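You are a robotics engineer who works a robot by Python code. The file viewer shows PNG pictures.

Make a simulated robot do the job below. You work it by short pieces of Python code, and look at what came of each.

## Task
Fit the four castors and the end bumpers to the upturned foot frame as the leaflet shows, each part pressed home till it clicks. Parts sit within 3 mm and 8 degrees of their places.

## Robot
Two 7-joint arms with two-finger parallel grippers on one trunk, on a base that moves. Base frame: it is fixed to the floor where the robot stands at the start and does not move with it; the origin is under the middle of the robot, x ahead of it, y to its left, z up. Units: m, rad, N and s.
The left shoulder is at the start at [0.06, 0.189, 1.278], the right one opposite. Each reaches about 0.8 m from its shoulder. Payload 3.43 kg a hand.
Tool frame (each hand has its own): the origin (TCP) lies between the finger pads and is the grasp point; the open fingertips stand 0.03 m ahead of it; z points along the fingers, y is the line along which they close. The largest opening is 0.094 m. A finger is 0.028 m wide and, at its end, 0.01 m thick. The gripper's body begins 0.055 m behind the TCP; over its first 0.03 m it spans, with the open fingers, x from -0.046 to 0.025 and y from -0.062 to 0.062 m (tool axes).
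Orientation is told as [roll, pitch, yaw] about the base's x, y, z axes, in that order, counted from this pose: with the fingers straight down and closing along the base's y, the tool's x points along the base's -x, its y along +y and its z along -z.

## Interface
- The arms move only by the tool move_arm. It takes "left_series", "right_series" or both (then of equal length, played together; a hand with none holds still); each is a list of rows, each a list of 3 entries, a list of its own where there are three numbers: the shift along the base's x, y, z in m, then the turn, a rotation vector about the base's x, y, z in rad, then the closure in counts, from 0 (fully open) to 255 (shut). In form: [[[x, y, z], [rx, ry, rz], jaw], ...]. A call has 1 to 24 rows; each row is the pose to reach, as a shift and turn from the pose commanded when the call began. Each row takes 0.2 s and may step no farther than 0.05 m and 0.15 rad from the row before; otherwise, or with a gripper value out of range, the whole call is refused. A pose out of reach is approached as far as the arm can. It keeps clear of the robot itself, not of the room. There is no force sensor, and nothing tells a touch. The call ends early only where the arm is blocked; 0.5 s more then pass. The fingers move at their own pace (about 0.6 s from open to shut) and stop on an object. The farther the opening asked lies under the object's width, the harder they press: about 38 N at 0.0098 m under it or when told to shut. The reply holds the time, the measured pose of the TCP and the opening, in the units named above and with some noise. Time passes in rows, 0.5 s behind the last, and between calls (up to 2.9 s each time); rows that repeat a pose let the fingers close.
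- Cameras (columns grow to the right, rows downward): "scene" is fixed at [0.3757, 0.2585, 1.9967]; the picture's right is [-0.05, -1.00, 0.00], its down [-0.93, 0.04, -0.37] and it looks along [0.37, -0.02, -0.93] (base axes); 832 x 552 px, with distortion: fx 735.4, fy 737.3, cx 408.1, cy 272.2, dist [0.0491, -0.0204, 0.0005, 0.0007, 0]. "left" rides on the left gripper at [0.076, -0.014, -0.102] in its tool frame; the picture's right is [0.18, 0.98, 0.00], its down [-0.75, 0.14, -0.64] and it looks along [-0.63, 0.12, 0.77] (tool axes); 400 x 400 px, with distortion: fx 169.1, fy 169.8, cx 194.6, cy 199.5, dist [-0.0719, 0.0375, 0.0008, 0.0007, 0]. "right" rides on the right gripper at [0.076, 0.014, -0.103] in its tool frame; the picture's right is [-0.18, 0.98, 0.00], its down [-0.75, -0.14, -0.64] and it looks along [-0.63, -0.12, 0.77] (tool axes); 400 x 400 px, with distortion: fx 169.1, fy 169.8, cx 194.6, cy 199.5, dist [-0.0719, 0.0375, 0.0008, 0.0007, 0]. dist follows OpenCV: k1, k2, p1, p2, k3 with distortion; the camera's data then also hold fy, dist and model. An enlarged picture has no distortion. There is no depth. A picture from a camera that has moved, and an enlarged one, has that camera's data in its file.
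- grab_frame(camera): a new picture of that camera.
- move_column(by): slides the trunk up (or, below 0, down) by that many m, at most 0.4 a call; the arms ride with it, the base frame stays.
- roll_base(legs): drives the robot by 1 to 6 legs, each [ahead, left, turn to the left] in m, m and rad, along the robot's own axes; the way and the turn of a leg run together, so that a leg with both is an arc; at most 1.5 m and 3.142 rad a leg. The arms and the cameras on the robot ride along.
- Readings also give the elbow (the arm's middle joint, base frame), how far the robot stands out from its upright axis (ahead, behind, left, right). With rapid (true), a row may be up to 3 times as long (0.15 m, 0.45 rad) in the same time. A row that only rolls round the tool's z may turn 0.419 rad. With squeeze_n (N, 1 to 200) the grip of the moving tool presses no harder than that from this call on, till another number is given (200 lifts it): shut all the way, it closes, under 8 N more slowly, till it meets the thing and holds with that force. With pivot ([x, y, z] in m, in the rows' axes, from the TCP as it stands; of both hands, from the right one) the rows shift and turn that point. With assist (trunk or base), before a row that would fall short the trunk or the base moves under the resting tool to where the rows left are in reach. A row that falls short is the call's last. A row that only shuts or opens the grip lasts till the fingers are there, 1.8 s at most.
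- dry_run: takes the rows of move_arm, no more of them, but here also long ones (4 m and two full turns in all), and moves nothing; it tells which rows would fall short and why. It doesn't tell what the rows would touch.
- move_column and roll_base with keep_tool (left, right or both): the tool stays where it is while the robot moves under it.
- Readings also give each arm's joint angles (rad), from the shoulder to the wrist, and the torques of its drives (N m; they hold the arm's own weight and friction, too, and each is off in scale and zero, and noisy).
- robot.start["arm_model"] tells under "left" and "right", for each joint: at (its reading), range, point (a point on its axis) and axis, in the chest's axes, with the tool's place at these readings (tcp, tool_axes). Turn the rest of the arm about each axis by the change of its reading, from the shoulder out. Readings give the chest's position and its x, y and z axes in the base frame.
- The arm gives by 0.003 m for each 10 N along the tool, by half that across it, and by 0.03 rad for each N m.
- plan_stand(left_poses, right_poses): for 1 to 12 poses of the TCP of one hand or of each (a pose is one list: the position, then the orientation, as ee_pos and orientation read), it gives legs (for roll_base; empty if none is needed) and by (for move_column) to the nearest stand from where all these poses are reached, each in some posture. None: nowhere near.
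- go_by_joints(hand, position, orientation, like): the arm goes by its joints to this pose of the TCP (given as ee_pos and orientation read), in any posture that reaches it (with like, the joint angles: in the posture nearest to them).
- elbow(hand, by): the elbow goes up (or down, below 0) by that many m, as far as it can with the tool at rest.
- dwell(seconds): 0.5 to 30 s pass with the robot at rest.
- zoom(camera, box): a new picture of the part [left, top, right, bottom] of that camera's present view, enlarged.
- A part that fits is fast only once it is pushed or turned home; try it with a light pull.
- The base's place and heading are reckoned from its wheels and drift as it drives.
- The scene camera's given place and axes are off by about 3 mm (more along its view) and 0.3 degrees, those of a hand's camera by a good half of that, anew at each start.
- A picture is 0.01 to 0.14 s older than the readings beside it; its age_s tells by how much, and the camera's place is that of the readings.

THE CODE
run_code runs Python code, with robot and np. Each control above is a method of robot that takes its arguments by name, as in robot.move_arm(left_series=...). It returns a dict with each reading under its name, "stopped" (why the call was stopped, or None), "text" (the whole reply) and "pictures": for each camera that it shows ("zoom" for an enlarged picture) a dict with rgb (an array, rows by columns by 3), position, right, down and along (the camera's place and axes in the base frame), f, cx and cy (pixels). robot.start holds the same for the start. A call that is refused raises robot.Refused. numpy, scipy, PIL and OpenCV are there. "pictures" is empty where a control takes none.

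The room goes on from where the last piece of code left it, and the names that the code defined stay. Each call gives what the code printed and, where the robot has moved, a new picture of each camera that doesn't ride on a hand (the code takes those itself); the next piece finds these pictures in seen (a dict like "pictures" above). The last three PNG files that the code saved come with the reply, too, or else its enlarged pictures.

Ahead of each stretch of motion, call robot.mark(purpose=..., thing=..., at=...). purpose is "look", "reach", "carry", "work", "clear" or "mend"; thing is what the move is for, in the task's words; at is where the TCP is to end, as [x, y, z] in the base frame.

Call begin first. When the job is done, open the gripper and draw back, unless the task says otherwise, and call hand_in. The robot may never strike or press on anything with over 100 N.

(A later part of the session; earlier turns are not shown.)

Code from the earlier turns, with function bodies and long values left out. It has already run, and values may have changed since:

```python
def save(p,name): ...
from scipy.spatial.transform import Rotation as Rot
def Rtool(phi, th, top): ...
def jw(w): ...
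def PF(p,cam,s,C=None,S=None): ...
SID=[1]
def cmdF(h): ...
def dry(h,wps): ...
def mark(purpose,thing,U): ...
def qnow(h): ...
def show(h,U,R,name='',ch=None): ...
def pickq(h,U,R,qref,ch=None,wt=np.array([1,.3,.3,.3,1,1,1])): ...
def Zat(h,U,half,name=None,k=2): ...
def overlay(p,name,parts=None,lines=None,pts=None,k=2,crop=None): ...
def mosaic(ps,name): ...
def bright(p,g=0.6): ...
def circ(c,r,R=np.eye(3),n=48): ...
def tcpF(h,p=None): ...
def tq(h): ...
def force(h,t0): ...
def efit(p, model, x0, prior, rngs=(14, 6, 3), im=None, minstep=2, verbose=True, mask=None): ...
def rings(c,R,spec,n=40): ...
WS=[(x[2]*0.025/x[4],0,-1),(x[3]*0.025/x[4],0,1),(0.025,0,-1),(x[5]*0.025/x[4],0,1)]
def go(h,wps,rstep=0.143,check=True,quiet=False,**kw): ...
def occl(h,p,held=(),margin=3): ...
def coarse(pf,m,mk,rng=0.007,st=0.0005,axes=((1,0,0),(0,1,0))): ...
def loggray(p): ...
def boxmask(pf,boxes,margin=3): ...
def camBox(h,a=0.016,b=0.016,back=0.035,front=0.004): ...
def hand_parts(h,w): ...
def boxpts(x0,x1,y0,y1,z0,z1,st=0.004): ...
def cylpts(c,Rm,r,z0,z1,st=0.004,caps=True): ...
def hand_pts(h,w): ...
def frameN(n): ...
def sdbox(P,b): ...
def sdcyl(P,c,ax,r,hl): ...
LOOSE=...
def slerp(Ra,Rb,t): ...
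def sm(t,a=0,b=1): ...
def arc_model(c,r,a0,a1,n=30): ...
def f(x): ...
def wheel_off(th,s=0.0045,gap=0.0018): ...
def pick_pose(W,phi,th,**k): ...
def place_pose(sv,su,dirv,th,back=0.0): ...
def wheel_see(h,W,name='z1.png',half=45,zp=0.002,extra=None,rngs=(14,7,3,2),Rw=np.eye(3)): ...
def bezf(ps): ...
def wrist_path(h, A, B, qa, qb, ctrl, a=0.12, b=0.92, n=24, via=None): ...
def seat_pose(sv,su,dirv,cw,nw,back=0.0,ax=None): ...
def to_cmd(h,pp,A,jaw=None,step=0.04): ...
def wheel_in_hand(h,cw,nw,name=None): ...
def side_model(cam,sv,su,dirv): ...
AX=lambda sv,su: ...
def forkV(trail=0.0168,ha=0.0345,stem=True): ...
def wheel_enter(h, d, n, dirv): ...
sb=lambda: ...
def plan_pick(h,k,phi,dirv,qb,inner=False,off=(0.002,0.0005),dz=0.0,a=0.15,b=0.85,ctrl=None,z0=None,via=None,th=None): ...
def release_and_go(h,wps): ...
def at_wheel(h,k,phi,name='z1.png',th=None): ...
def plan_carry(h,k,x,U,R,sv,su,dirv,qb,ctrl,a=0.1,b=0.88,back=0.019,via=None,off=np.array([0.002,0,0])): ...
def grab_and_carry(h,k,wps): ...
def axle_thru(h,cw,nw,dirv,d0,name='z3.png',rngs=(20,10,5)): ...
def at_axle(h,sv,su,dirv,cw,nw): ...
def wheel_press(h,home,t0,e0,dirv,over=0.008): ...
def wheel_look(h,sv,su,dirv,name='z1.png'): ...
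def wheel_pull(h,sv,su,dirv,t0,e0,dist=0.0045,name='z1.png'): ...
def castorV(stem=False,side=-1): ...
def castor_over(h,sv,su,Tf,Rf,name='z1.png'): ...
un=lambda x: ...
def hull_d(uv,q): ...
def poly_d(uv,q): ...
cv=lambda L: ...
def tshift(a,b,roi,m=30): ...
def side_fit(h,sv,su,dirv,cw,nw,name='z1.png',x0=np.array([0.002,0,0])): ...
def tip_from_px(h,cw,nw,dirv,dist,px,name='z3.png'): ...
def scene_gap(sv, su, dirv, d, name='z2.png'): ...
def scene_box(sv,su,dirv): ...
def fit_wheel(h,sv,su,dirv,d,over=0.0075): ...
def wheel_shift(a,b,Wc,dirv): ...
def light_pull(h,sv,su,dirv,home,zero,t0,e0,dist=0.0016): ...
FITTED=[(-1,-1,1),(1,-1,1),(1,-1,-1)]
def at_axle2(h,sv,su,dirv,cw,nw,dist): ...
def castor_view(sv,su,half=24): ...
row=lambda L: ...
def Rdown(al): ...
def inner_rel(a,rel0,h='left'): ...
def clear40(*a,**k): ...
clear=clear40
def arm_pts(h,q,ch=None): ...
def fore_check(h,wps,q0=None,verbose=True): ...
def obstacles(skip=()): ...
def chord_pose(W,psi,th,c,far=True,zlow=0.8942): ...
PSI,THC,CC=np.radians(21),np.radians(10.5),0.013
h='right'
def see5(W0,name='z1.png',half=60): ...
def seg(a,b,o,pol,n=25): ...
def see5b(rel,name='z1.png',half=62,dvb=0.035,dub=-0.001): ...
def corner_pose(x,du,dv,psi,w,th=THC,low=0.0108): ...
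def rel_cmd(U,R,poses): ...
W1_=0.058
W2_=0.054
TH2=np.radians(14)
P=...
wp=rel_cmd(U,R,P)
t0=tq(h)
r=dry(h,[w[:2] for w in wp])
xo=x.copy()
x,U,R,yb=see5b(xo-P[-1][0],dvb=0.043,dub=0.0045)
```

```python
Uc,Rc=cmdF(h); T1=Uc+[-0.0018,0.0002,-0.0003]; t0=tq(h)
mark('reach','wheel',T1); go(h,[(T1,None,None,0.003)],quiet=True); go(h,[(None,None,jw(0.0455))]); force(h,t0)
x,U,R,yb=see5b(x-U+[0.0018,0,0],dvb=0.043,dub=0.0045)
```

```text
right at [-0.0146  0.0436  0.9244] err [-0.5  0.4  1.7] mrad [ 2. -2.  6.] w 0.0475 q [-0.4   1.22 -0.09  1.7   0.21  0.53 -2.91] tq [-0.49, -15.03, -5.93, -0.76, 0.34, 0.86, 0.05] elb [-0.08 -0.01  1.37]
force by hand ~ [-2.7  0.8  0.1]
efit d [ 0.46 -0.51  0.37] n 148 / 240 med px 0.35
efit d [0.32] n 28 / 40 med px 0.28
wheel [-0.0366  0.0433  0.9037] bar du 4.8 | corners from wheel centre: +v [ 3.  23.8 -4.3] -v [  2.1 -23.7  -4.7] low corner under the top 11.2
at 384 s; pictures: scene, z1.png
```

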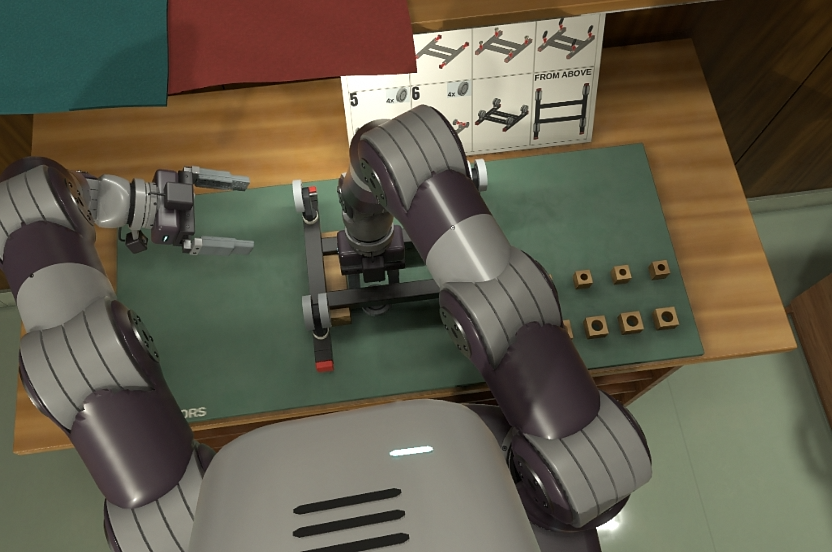

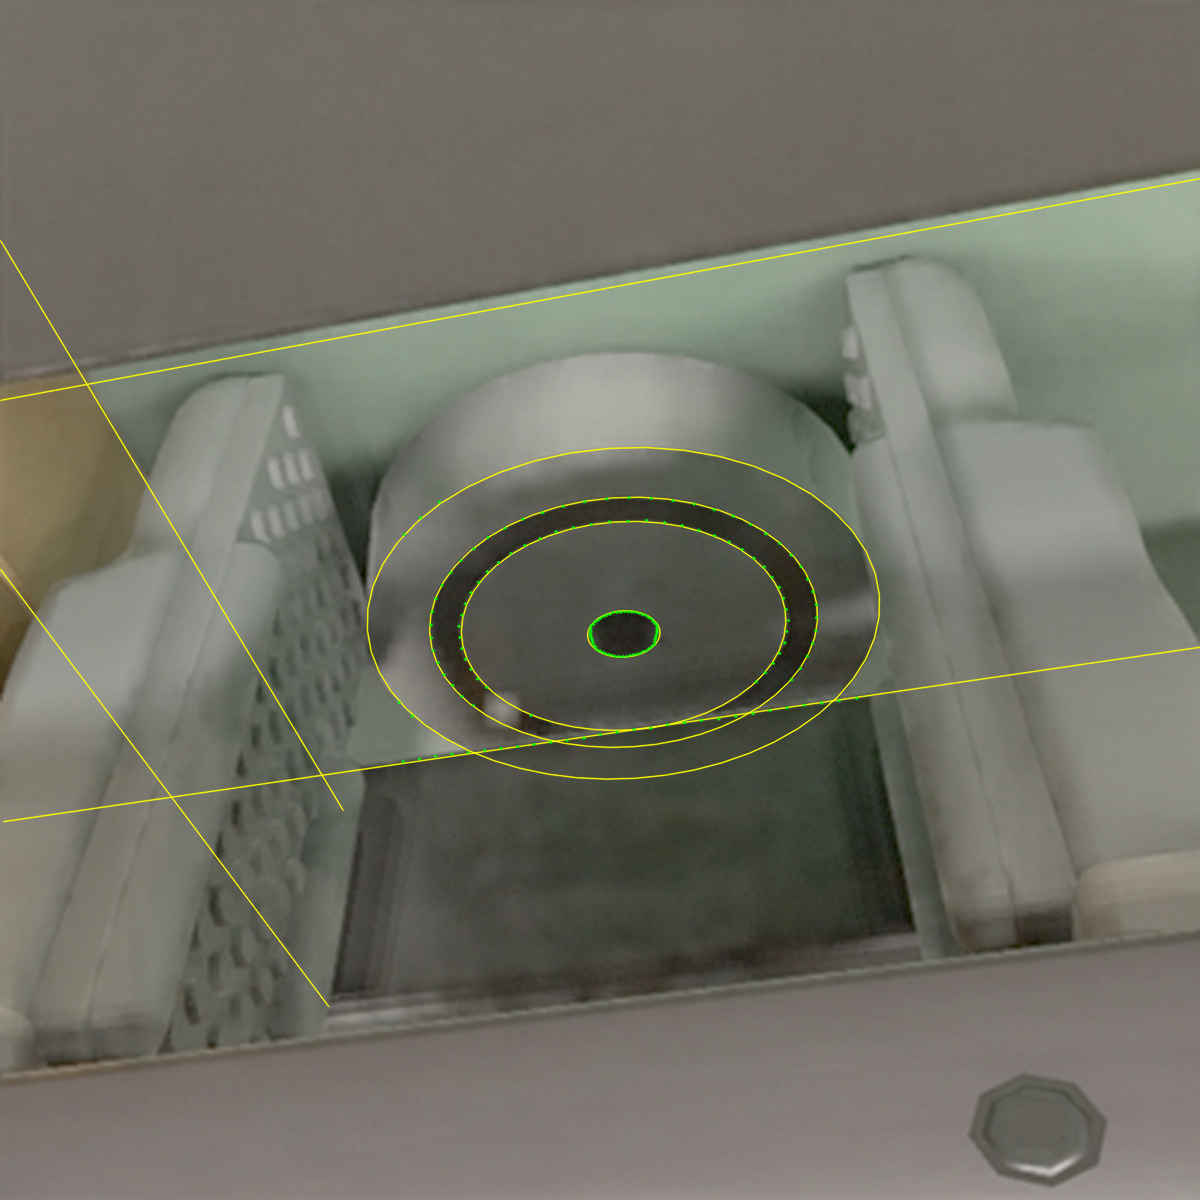

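```python
wg=0.0475
def cp_(du,dv,thd,psi=1.2): th=np.radians(thd); return corner_pose(x,du,dv,psi,wg,th,0.0042+0.028*np.sin(th))
P=[cp_(9,21,14)+(None,0.006),cp_(20,12,11)+(None,0.009),cp_(32,2,4)+(None,0.009),cp_(40.3,-4,-2)+(None,0.007)]
wp=rel_cmd(U,R,P); wp=[(w[0]+[0.0012,0,0],)+w[1:] for w in wp]; t0=tq(h); r=dry(h,[w[:2] for w in wp]); assert 'every row' in r['text']
mark('carry','wheel',wp[-1][0]); go(h,wp,rstep=0.06); force(h,t0)
xo=x.copy(); x,U,R,yb=see5b(xo+[0.0375,-0.028,0]-P[-1][0],dvb=0.071,dub=-0.033)
```

```text
right dry: every row is in reach
right at [0.0152 0.0153 0.9306] err [-1.4 -0.3  3. ] mrad [-0.  5. -1.] w 0.0475 q [-0.37  1.12 -0.03  1.84 -0.06  0.18 -2.68] tq [0.38, -14.55, -7.06, -2.44, -0.13, 0.04, -0.01] elb [-0.08 -0.02  1.39]
force by hand ~ [ 5.2 -1.  -4.4]
efit d [-0.09  0.4  -0.65] n 160 / 240 med px 0.48
efit d [0.] n 0 / 40 med px nan
wheel [-0.0017  0.0154  0.9039] bar du -33.0 | corners from wheel centre: +v [ 4.8 23.6 -3.6] -v [  3.7 -23.9  -3.4] low corner under the top 2.6
at 386 s; pictures: scene, z1.png
```

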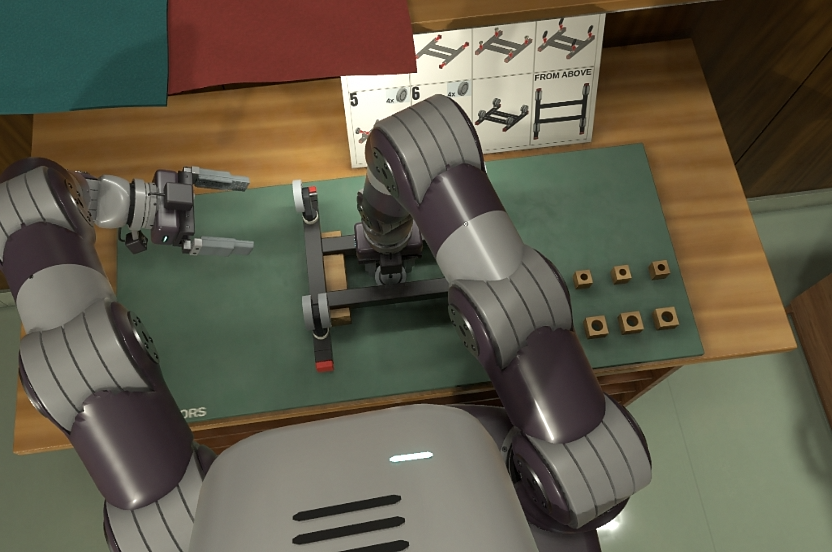

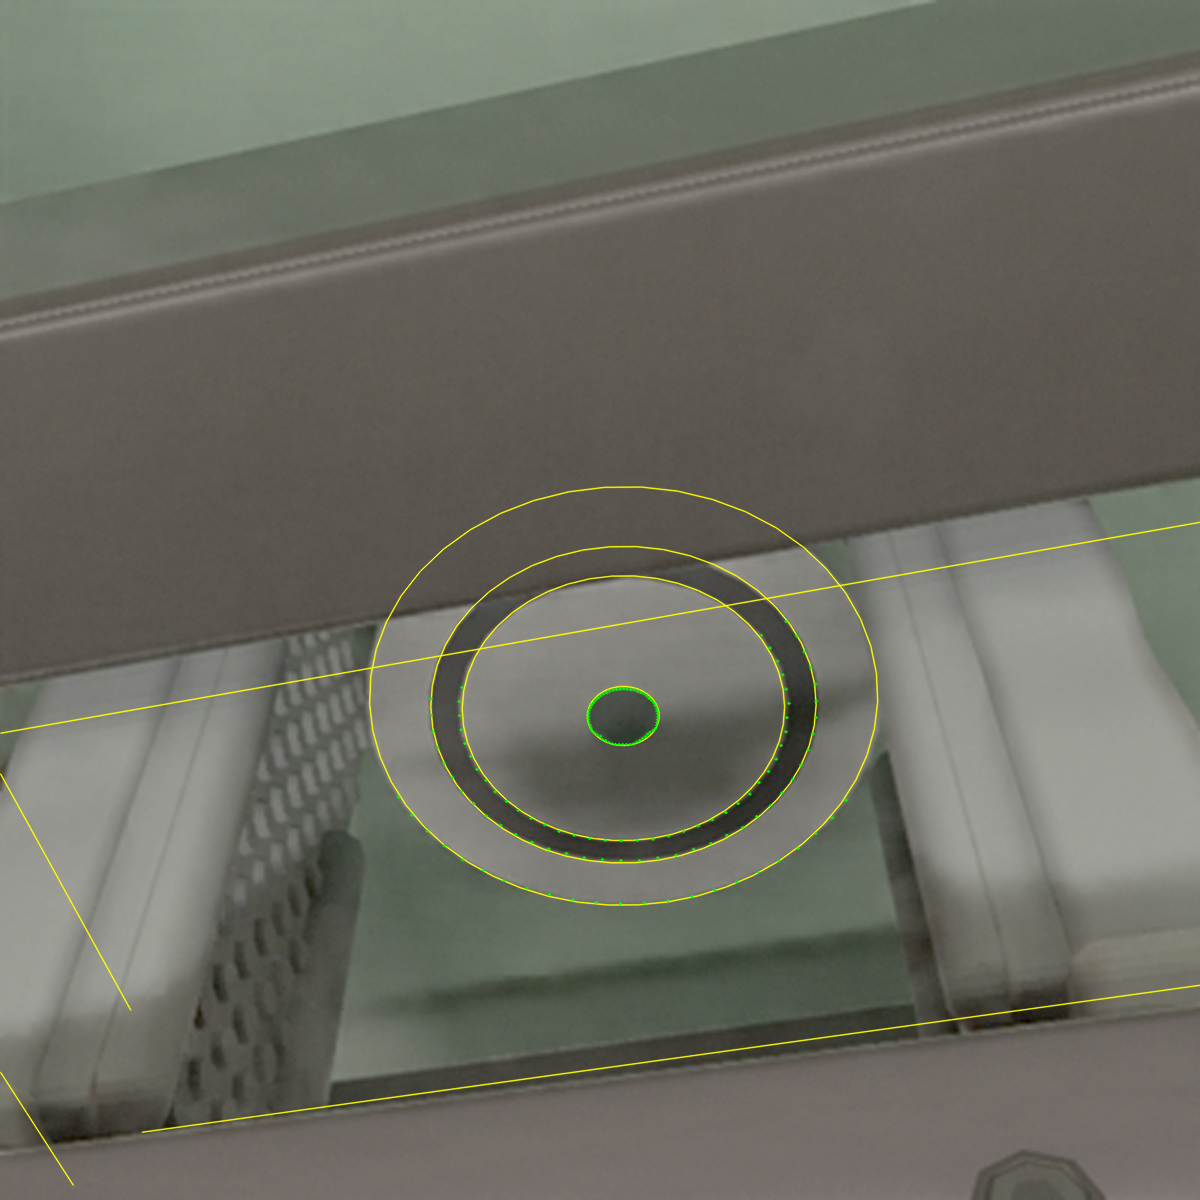

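```python
Uc,Rc=cmdF(h); dcam=U-Uc   # camera-frame TCP minus command
xw=x+[0.0028,0,0]; xw[2]=0.9045; LOOSE[5]=tuple(xw[:2]); TH5=np.radians(25); PH5=np.radians(-1)
_obs2=obstacles
def obstacles(skip=()):
    O=_obs2(skip)
    for n,b in (('bar-1',(-0.057,-0.0322,-0.12,0.12,0.92,0.945)),('bar1',(0.035,0.0592,-0.12,0.12,0.92,0.945))): O[n]=lambda P,b=b:sdbox(P,b)
    return {k:v for k,v in O.items() if k not in skip}
A=(U+[0.0028,0,0],R); B=pick_pose(xw+[0.0005,0,0.0007],PH5,TH5); print(A[0],B[0],dcam)
show(h,*B)
qb=pickq(h,*B,np.array([-0.51,0.9,0.35,1.9,-2.6,0.45,-0.05]))
pp=wrist_path(h,A,B,qnow(h),qb,[A[0]+[-0.006,0,0.03],B[0]+[0.002,0,0.035]],0.14,0.84,n=24)
clear(h,pp,0.062)
print(np.round([np.r_[p[0],p[1][:,2],p[1][:,0]] for p in pp[::2]],3))
wps=[(p[0]-dcam,p[1],jw(0.062),0.012) for p in pp]; r=dry(h,[w[:2] for w in wps])
```

```text
[0.0185 0.0149 0.9308] [-0.0032  0.0154  0.9276] [-0.0009 -0.0007  0.0032]
 right 15
    [-0.49  0.23  1.63  0.94 -1.78  0.21 -0.88] al 2.80 m 0.03 e 0.0001 0.000
    [-0.49  0.41  1.29  1.25 -2.31  0.29 -0.34] al 2.95 m 0.37 e 0.0001 0.000
    [-0.49  0.65  0.87  1.58 -2.58  0.4  -0.05] al 3.10 m 0.28 e 0.0001 0.000
    [-0.49  1.02  0.19  2.03 -2.72  0.53  0.1 ] al 3.25 m 0.14 e 0.0001 0.000
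    [-0.49  0.23  1.63  0.94  1.36 -0.21  2.26] al 2.80 m 0.03 e 0.0002 0.000
    [-0.49  0.29  1.52  1.04  1.15 -0.23  2.48] al 2.85 m 0.13 e 0.0002 0.000
    [-0.49  0.34  1.41  1.15  0.97 -0.25  2.66] al 2.90 m 0.25 e 0.0002 0.000
    [-0.49  0.41  1.29  1.25  0.83 -0.29  2.8 ] al 2.95 m 0.20 e 0.0002 0.000
    [-0.49  0.48  1.16  1.36  0.72 -0.32  2.92] al 3.00 m 0.08 e 0.0002 0.000
  q [-0.37  1.01  0.13  1.76 -0.07  0.21 -2.68] -> [-0.49  0.47  1.09  1.44 -2.43  0.32 -0.22]
  clear: fing-bar1 1.9@0, fing-mat 4.0@22, fing-bar-1 4.4@22, fing-W5 6.0@21, body-bar-1 16.2@22, body-stop1-1 20.3@22
[[ 0.018  0.015  0.935  0.031 -0.003 -1.     0.999 -0.024  0.031]
 [ 0.016  0.015  0.942  0.031 -0.003 -1.     0.999 -0.024  0.031]
 [ 0.014  0.015  0.947  0.061 -0.056 -0.997  0.998 -0.008  0.062]
 [ 0.011  0.015  0.95   0.105 -0.103 -0.989  0.995  0.011  0.104]
 [ 0.009  0.015  0.952  0.158 -0.137 -0.978  0.987  0.031  0.155]
 [ 0.007  0.015  0.954  0.217 -0.155 -0.964  0.976  0.048  0.212]
 [ 0.005  0.015  0.953  0.276 -0.154 -0.949  0.961  0.059  0.27 ]
 [ 0.003  0.015  0.952  0.331 -0.133 -0.934  0.944  0.058  0.326]
 [ 0.001  0.015  0.949  0.376 -0.093 -0.922  0.927  0.042  0.374]
 [-0.001  0.015  0.944  0.41  -0.039 -0.911  0.912  0.008  0.41 ]
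 [-0.002  0.015  0.938  0.423 -0.007 -0.906  0.906 -0.016  0.423]
 [-0.003  0.015  0.928  0.423 -0.007 -0.906  0.906 -0.016  0.423]]
right dry: every row is in reach
at 386 s; pictures: scene
```

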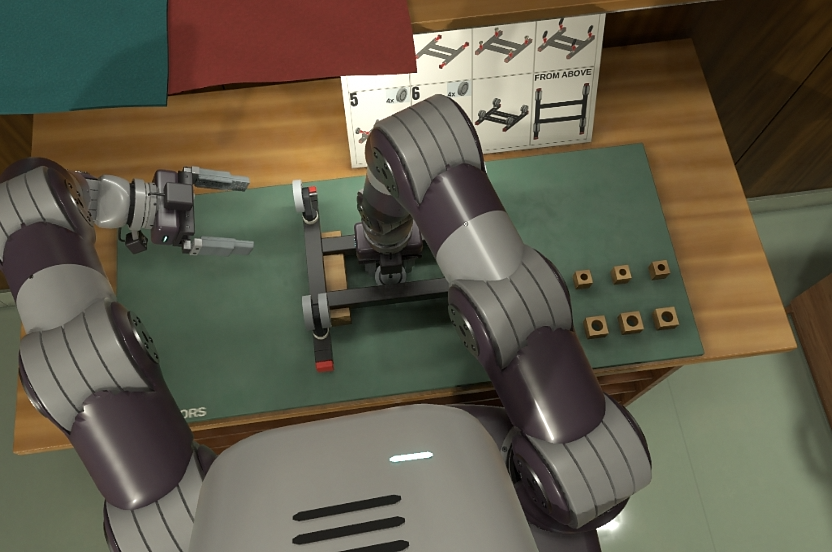

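```python
mark('carry','wheel',Uc+[0.0028,0,0]); go(h,[(Uc+[0.0028,0,-0.0005],None,None,0.004)],quiet=True); go(h,[(None,None,jw(0.062))],quiet=True)
mark('reach','wheel',wps[-1][0]); t0=tq(h); go(h,wps,rstep=0.065)
def see5c(W0,name='z1.png'):
    p=Zat(h,W0,52); pf=PF(p,h,SID[0]); U,R=tcpF(h,p); mk=occl(h,p)
    bm=boxmask(pf,[(-0.057,-0.030,-0.12,0.12,0.92,0.946),(0.034,0.061,-0.12,0.12,0.92,0.946)],4); m=lambda q:mk(q)&bm(q)
    W=W0+coarse(pf,rings(W0,np.eye(3),WS,n=40),m,rng=0.008,st=0.001)
    x=efit(pf,lambda x:rings(x,np.eye(3),WS,n=60),W,[.004,.004,.002],rngs=(7,3,2),mask=m,im=loggray(pf),minstep=1.5)
    L=[circ(x,r) for r,_,_ in WS]+[np.array([[u,v,z] for v in np.linspace(-0.08,0.1,12)]) for u,z in((-0.0322,0.92),(-0.0322,0.945),(0.035,0.945))]
    overlay(bright(pf,0.5),name,lines=L,pts=efit.pts,k=3); Uw,Rw=pick_pose(x,PH5,TH5)
    print('wheel',x,'tcp',U,'to go',np.round((Uw-U)*1000,1),'rot',np.round(Rot.from_matrix(Rw@R.T).as_rotvec()*1000)); return x,U,R,Uw-U
x,U,R,dg=see5c(xw)
```

```text
right at [-0.0042  0.0158  0.9266] err [-1.9 -0.3  2.2] mrad [ 2. -3. -4.] w 0.0625 q [-0.49  0.35  1.39  1.16 -2.21  0.26 -0.44] tq [0.23, -11.06, -6.9, -2.55, -0.19, 0.48, 0.0] elb [-0.18 -0.03  1.37]
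efit d [ 0.2  -0.07  0.79] n 240 / 240 med px 0.42
wheel [0.0013 0.0143 0.9053] tcp [-0.0036  0.0145  0.9274] to go [ 0.1 -0.2  0.3] rot [2. 1. 6.]
at 390 s; pictures: scene, z1.png
```

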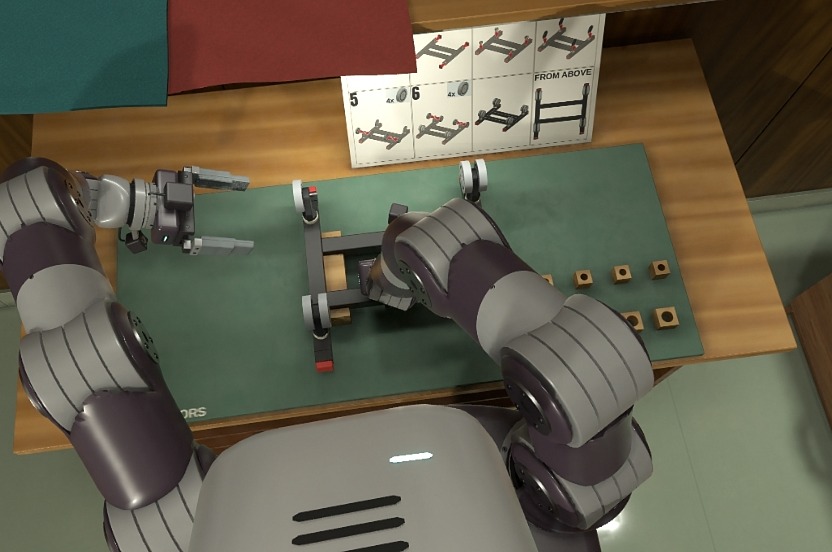

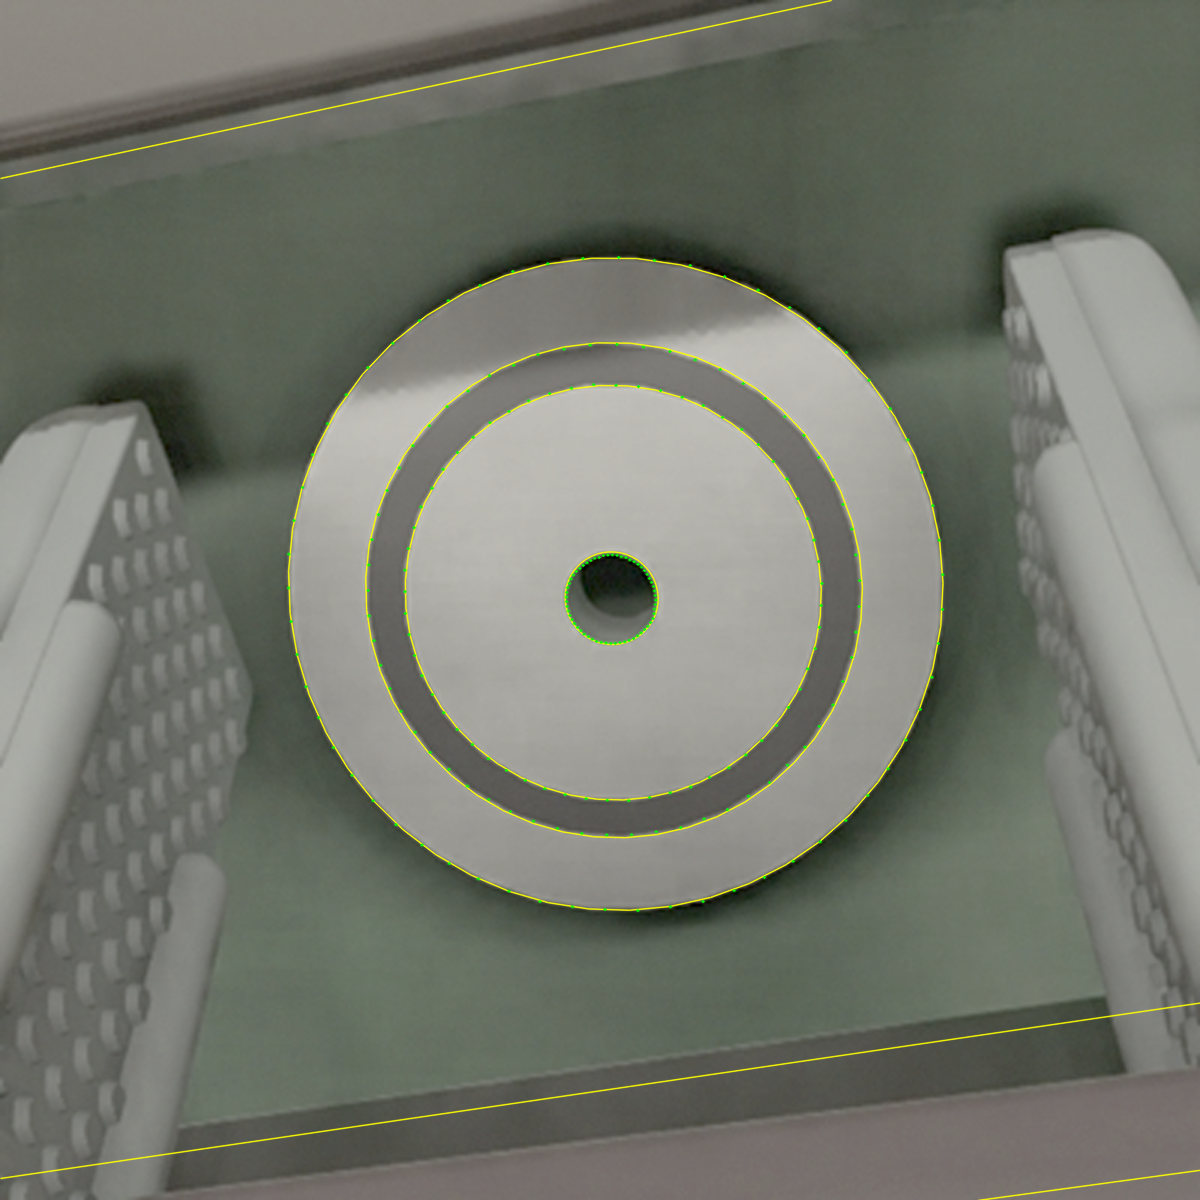

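```python
wps,cwR,nwR=plan_carry('right',5,x,U,R,1,1,1,[-.08,1.07,.52,1.01,-1.79,-1.09,.62],lambda A,B:[A+[0.002,0,0.09],A+[0.002,0,0.11],A+[0.002,0,0.12],B+[-0.07,-0.01,0.05],B+[-0.012,-0.001,0.05]],a=0.2,b=0.88,back=0.0175,off=np.array([0.002,0,0]))
o=fore_check('right',wps); print([int(a[0]*1000) for a in o]); print(np.round([w[0] for w in wps],3)[[0,1,2,3,4,6,8,10,14,18,22,-3,-2,-1]])
```

```text
q [-0.49  0.19  1.17  1.49 -1.98  0.23 -0.67] -> [-0.02  1.03  0.54  1.08 -1.77 -1.18  0.53]
  clear: wheel-axle11 5.0@25, wheel-bar-1 7.2@0, cam-F-11-1 8.6@22, wheel-bar1 9.8@1, wheel-sock11 12.4@25, fing-bar1 13.7@0, cam-axle-11 15.2@23, fing-bar-1 15.9@0, cam-stop-11 16.8@25, wheel-fork11 17.0@25, body-F-11-1 17.2@25, cam-bar1 17.7@25, fing-fork11 19.1@25, wheel-rail1 19.9@25, cam-sock-11 21.2@25, fing-axle11 21.4@23, cam-fork-11 21.6@21
right dry: every row is in reach
forearm axis to sheets/shelf: now 199, min 97 mm @16 elbow [-0.108 -0.101  1.418] wrist [ 0.038 -0.086  1.188] end 116
[198, 190, 183, 175, 166, 156, 147, 138, 129, 122, 114, 108, 104, 100, 98, 96, 96, 97, 98, 100, 102, 105, 109, 107, 113, 115]
[[-0.002  0.016  0.956]
 [-0.001  0.016  0.98 ]
 [-0.     0.017  0.999]
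 [ 0.001  0.017  1.006]
 [ 0.002  0.018  1.013]
 [ 0.005  0.021  1.023]
 [ 0.01   0.025  1.03 ]
 [ 0.017  0.03   1.034]
 [ 0.039  0.045  1.037]
 [ 0.068  0.06   1.032]
 [ 0.097  0.07   1.017]
 [ 0.104  0.072  1.01 ]
 [ 0.11   0.072  1.001]
 [ 0.114  0.073  0.99 ]]
at 390 s; pictures: scene
```

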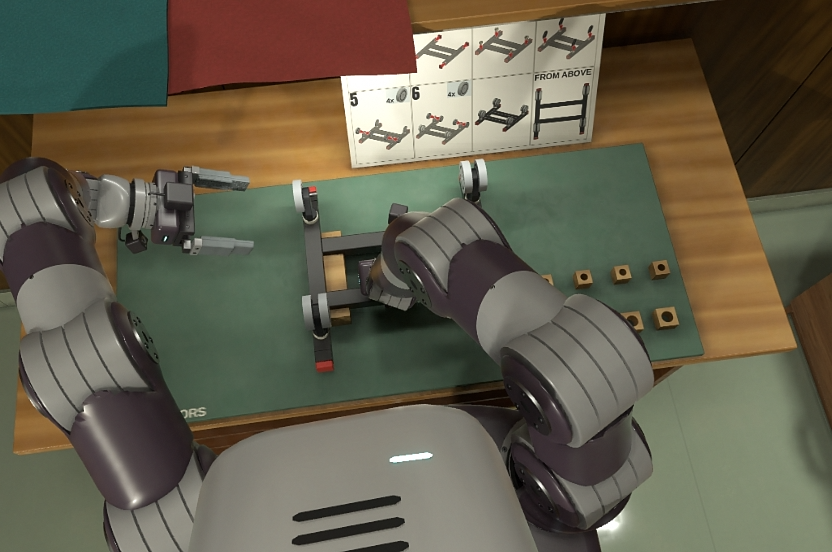

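```python
wps=[(w[0],w[1],w[2],0.018) if i<2 else w for i,w in enumerate(wps)]
grab_and_carry('right',5,wps)
cwR,nwR,d,d2,n=at_axle2('right',1,1,1,cwR,nwR,0.030)
```

```text
width 0.0489
right at [0.114  0.0722 0.9931] err [ 0.1 -0.7  2.9] mrad [-0.  6.  0.] w 0.0489 q [-0.02  1.21  0.38  1.05 -1.78 -1.18  0.56] tq [0.06, -16.69, -7.99, -3.32, 0.53, -0.85, -0.04] elb [-0.05 -0.12  1.3 ]
efit d [-0.19  0.11  0.98 -2.1 ] n 164 / 180 med px 0.47
efit d [-0.08 -0.49] n 117 / 119 med px 0.65
frame shift [ 0.9  0.  -1. ] axle-wheel [ 2.1 27.9 -1.1] wheel axis [-0.003  1.     0.003]
efit d [0.44 0.1 ] n 27 / 90 med px 0.30
axle-wheel through the hole [ 2.57 30.   -1.  ]
px per mm along v in the scene zoom [-7.1458  0.8448]
at 395 s; pictures: scene, z1.png, z3.png, z2.png
```

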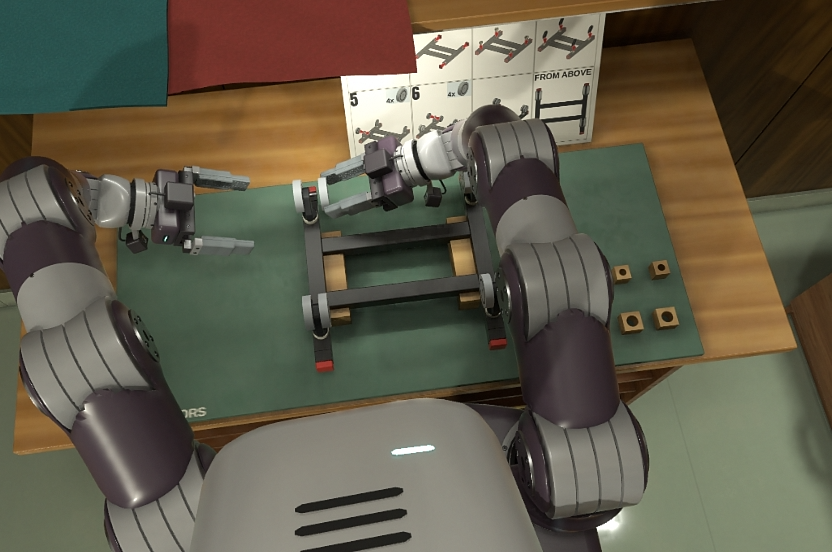

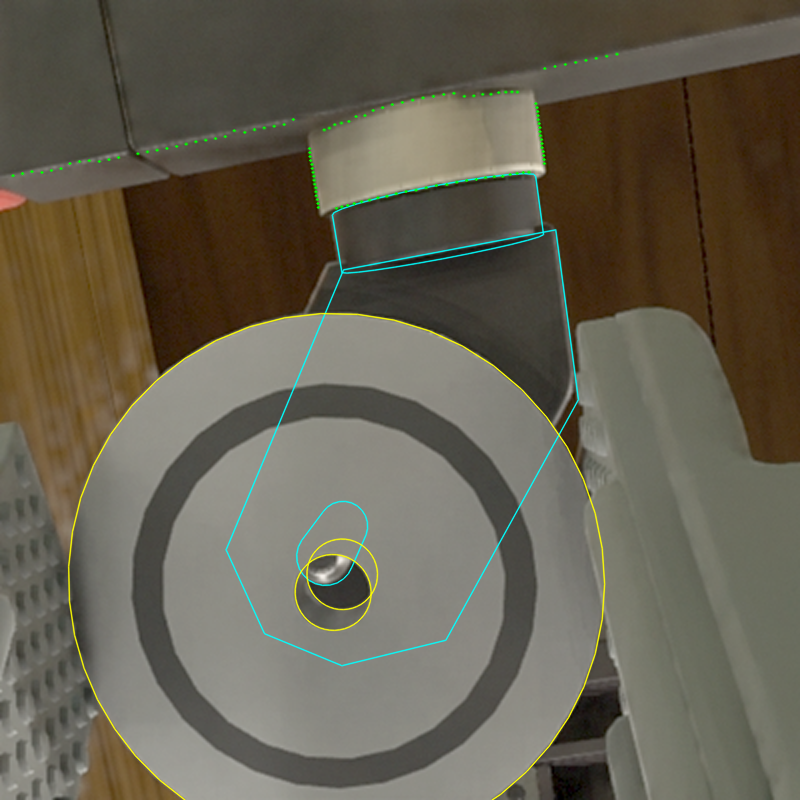

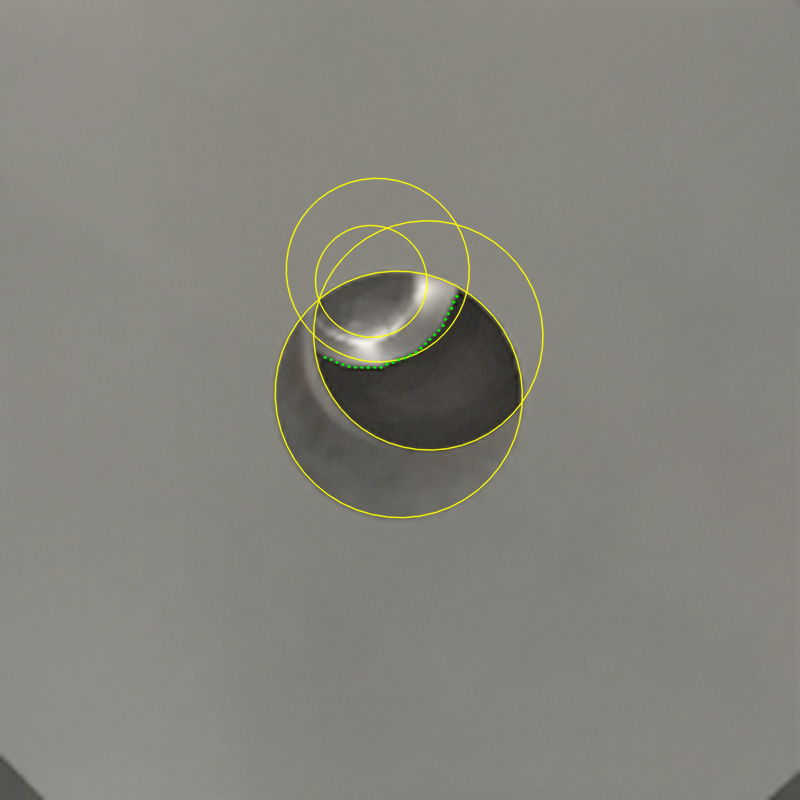

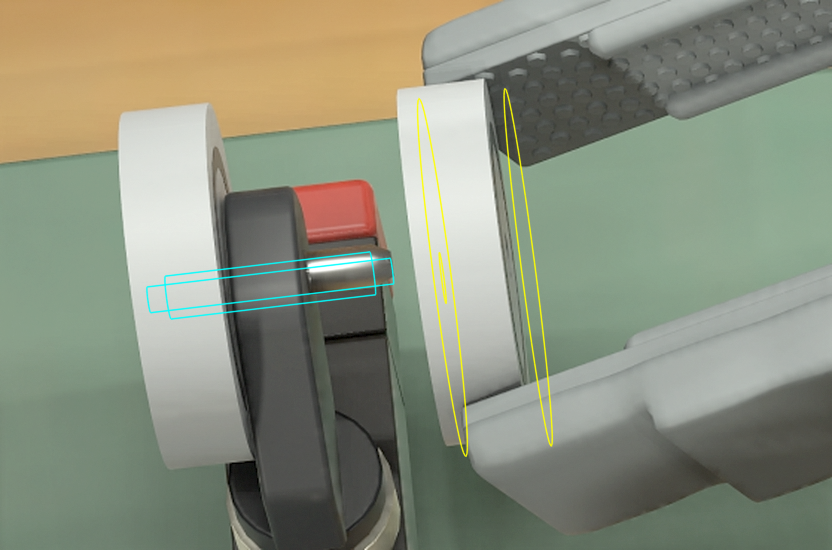

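```python
d2=axle_thru('right',cwR,nwR,1,np.array([0.0026,0.0273,-0.0008]),name=None)
assert abs(d2[0]-0.0026)<0.001 and abs(d2[2]+0.0008)<0.001
home,t0,e0,zs,zr=fit_wheel('right',1,1,1,d2,over=0.006)
```

```text
efit d [-0.28 -0.57] n 25 / 90 med px 0.26
axle-wheel through the hole [ 2.32 27.3  -1.37]
right at [0.1156 0.083  0.9902] err [-0.6 -0.2  1.3] mrad [-2.  6.  2.] w 0.0489 q [-0.04  1.23  0.37  1.03 -1.76 -1.17  0.57] tq [0.37, -16.9, -7.86, -3.46, 0.52, -0.8, -0.08] elb [-0.05 -0.11  1.3 ]
force by hand ~ [ 0.2 -0.6  0.1]
lag [-0.7  0.5 -1.5]
right at [0.1152 0.0908 0.9914] err [-1.  -4.4  2.5] mrad [-2.  6. -1.] w 0.0489 q [-0.06  1.23  0.37  1.03 -1.75 -1.16  0.58] tq [-3.4, -15.72, -7.92, -3.83, 0.79, -0.99, -0.05] elb [-0.05 -0.1   1.3 ]
force by hand ~ [ 1.1  8.6 -2.2]
lag [-0.7 -4.   0.4]
wheel moved [0.04 7.31 0.  ] zero by scene 1.3 by reading 2.0 (mm past home)
at 397 s; pictures: scene, z1.png, z2.png
```

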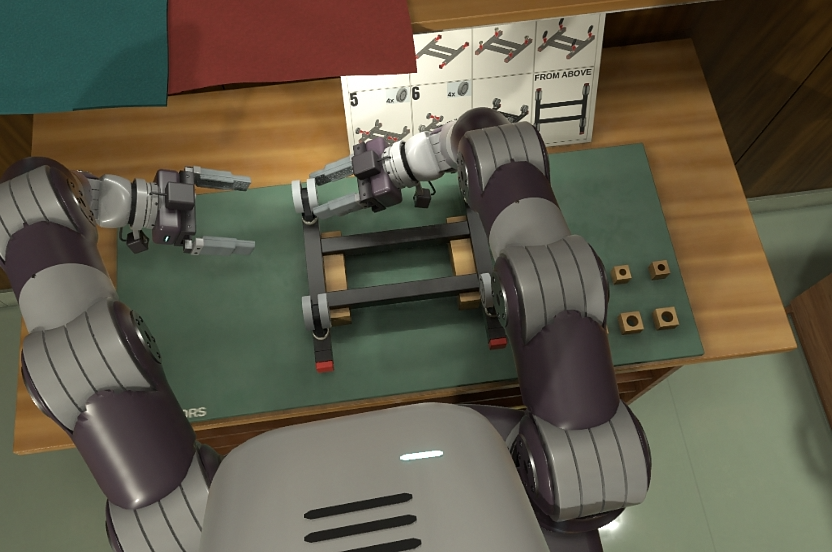

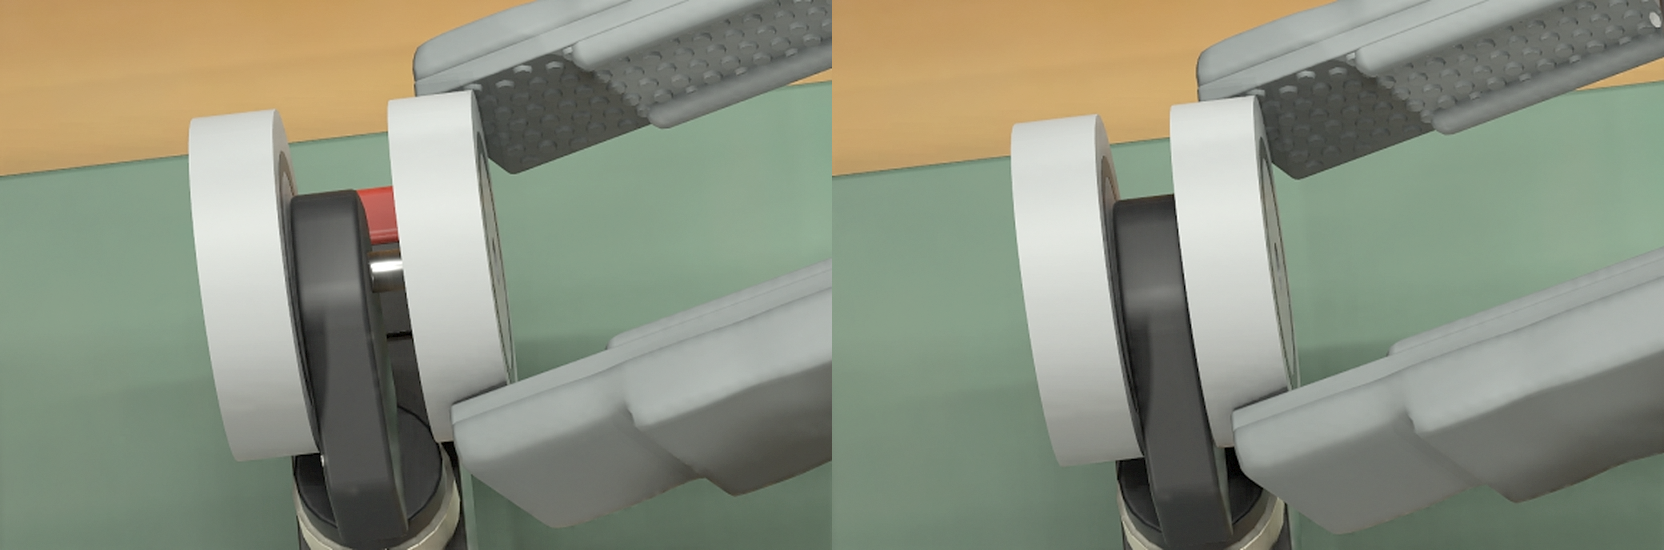

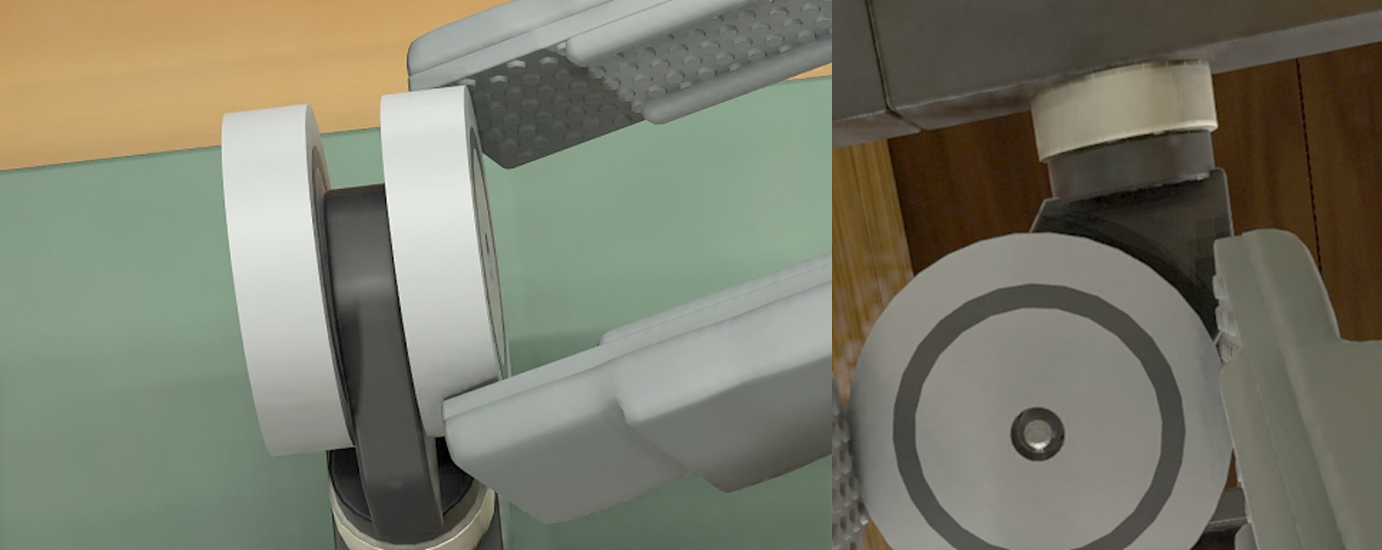

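```python
z0R=light_pull('right',1,1,1,home,0.5*(zs+zr),t0,e0,dist=0.0015)
```

```text
force by hand ~ [-0.2 -1.7 -2.6]
lag [-0.8  1.8  0.4] wheel moved [-0.03 -0.08  0.  ] socket shift in hand picture px [0.27 0.07]
at 398 s; pictures: scene, z1.png
```

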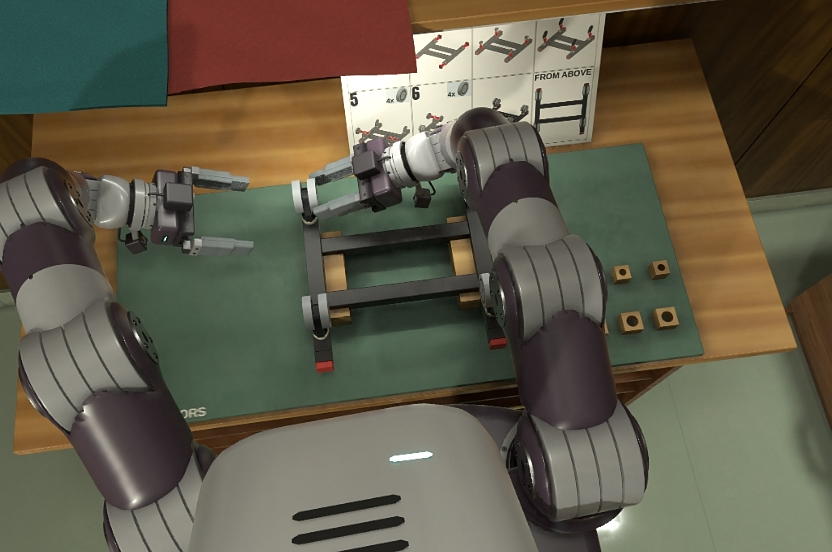

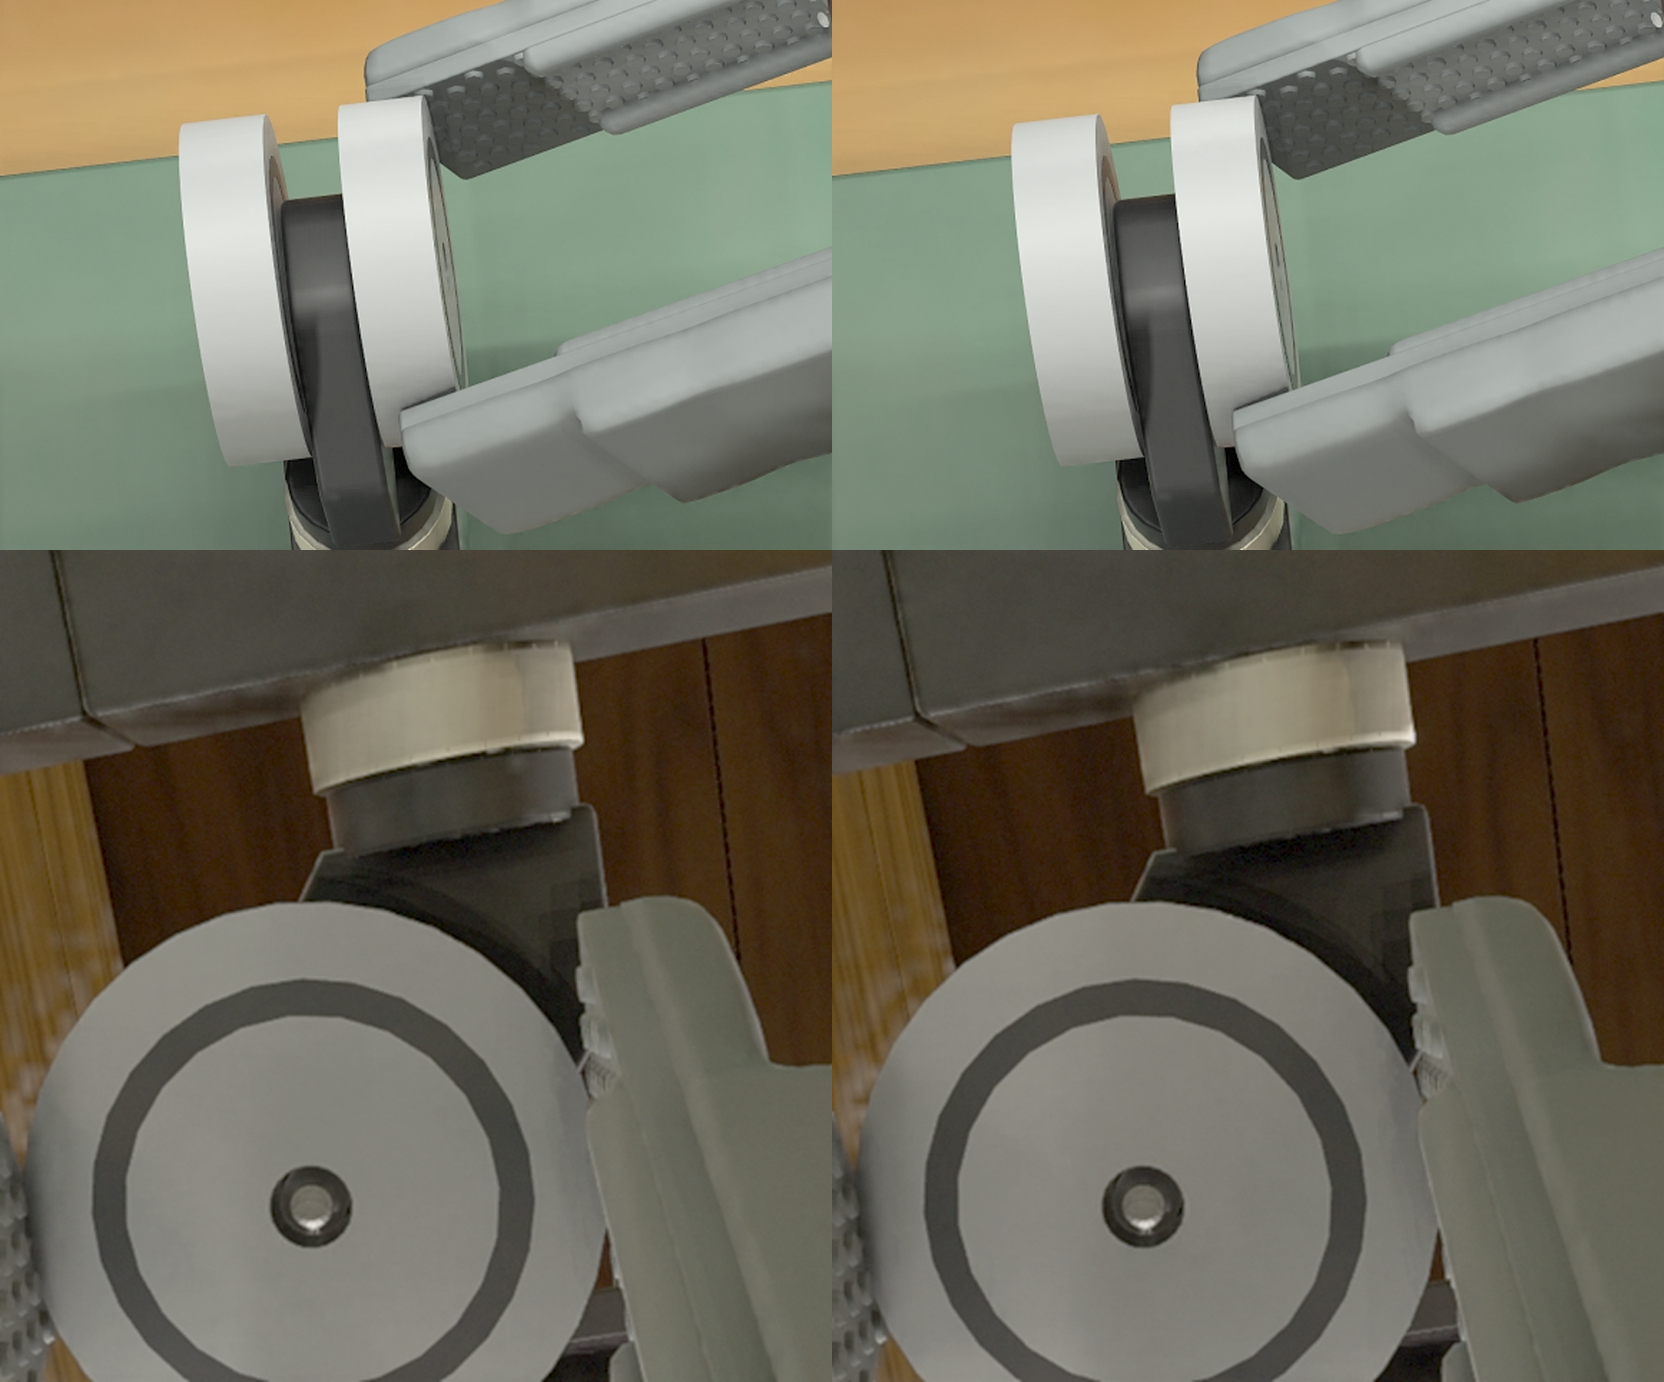

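```python
FITTED.append((1,1,1))
h='right'; Uc,Rc=cmdF(h); Pw=np.array([0.06,-0.22,1.085])
pos=bezf([z0R,z0R+[0,-0.012,0.09],z0R+[-0.04,-0.02,0.12],np.array([0.06,-0.06,1.10]),Pw]); ts=np.linspace(0,1,17)[1:]
wps=[(pos(t),Rc,jw(0.062+0.032*np.clip((t-0.2)/0.4,0,1)),0.02 if t<0.1 else 0.04) for t in ts]
res=clear(h,[(U+[-0.003,0,0.002],R) for U,R,_,_ in wps],[0.094*(1-w[2]/255) for w in wps]); o=fore_check(h,wps); r=dry(h,[w[:2] for w in wps])
assert 'every row' in r['text'] and min(v[0] for v in res.values())>0.004 and min(a[0] for a in o)>0.075
mark('clear','wheel',Pw); go(h,[(z0R,None,255,0.005)],quiet=True); go(h,[(None,None,jw(0.062))],quiet=True); go(h,wps)
mosaic([bright(castor_view(sv,su,26),0.65) for su in(1,-1) for sv in(1,-1)],'z1.png')
save(bright(Zat('scene',[0,0,0.95],115),0.7),'z2.png')
```

```text
clear: fing-F111 5.6@0, fing-fork11 8.2@0, fing-F11-1 20.3@0, cam-F-11-1 21.0@2
forearm axis to sheets/shelf: now 106, min 97 mm @2 elbow [-0.059 -0.113  1.347] wrist [ 0.11  -0.106  1.133] end 137
right dry: every row is in reach
right at [ 0.059  -0.221   1.0879] err [-1.  -1.   2.9] mrad [ 3. -0. -0.] w 0.0917 q [ 0.6   1.05  0.3   1.09 -2.3  -1.57  0.56] tq [0.27, -16.44, -8.29, -3.47, 0.52, -0.86, -0.01] elb [-0.11 -0.3   1.36]
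at 402 s; pictures: scene, z1.png, z2.png
```

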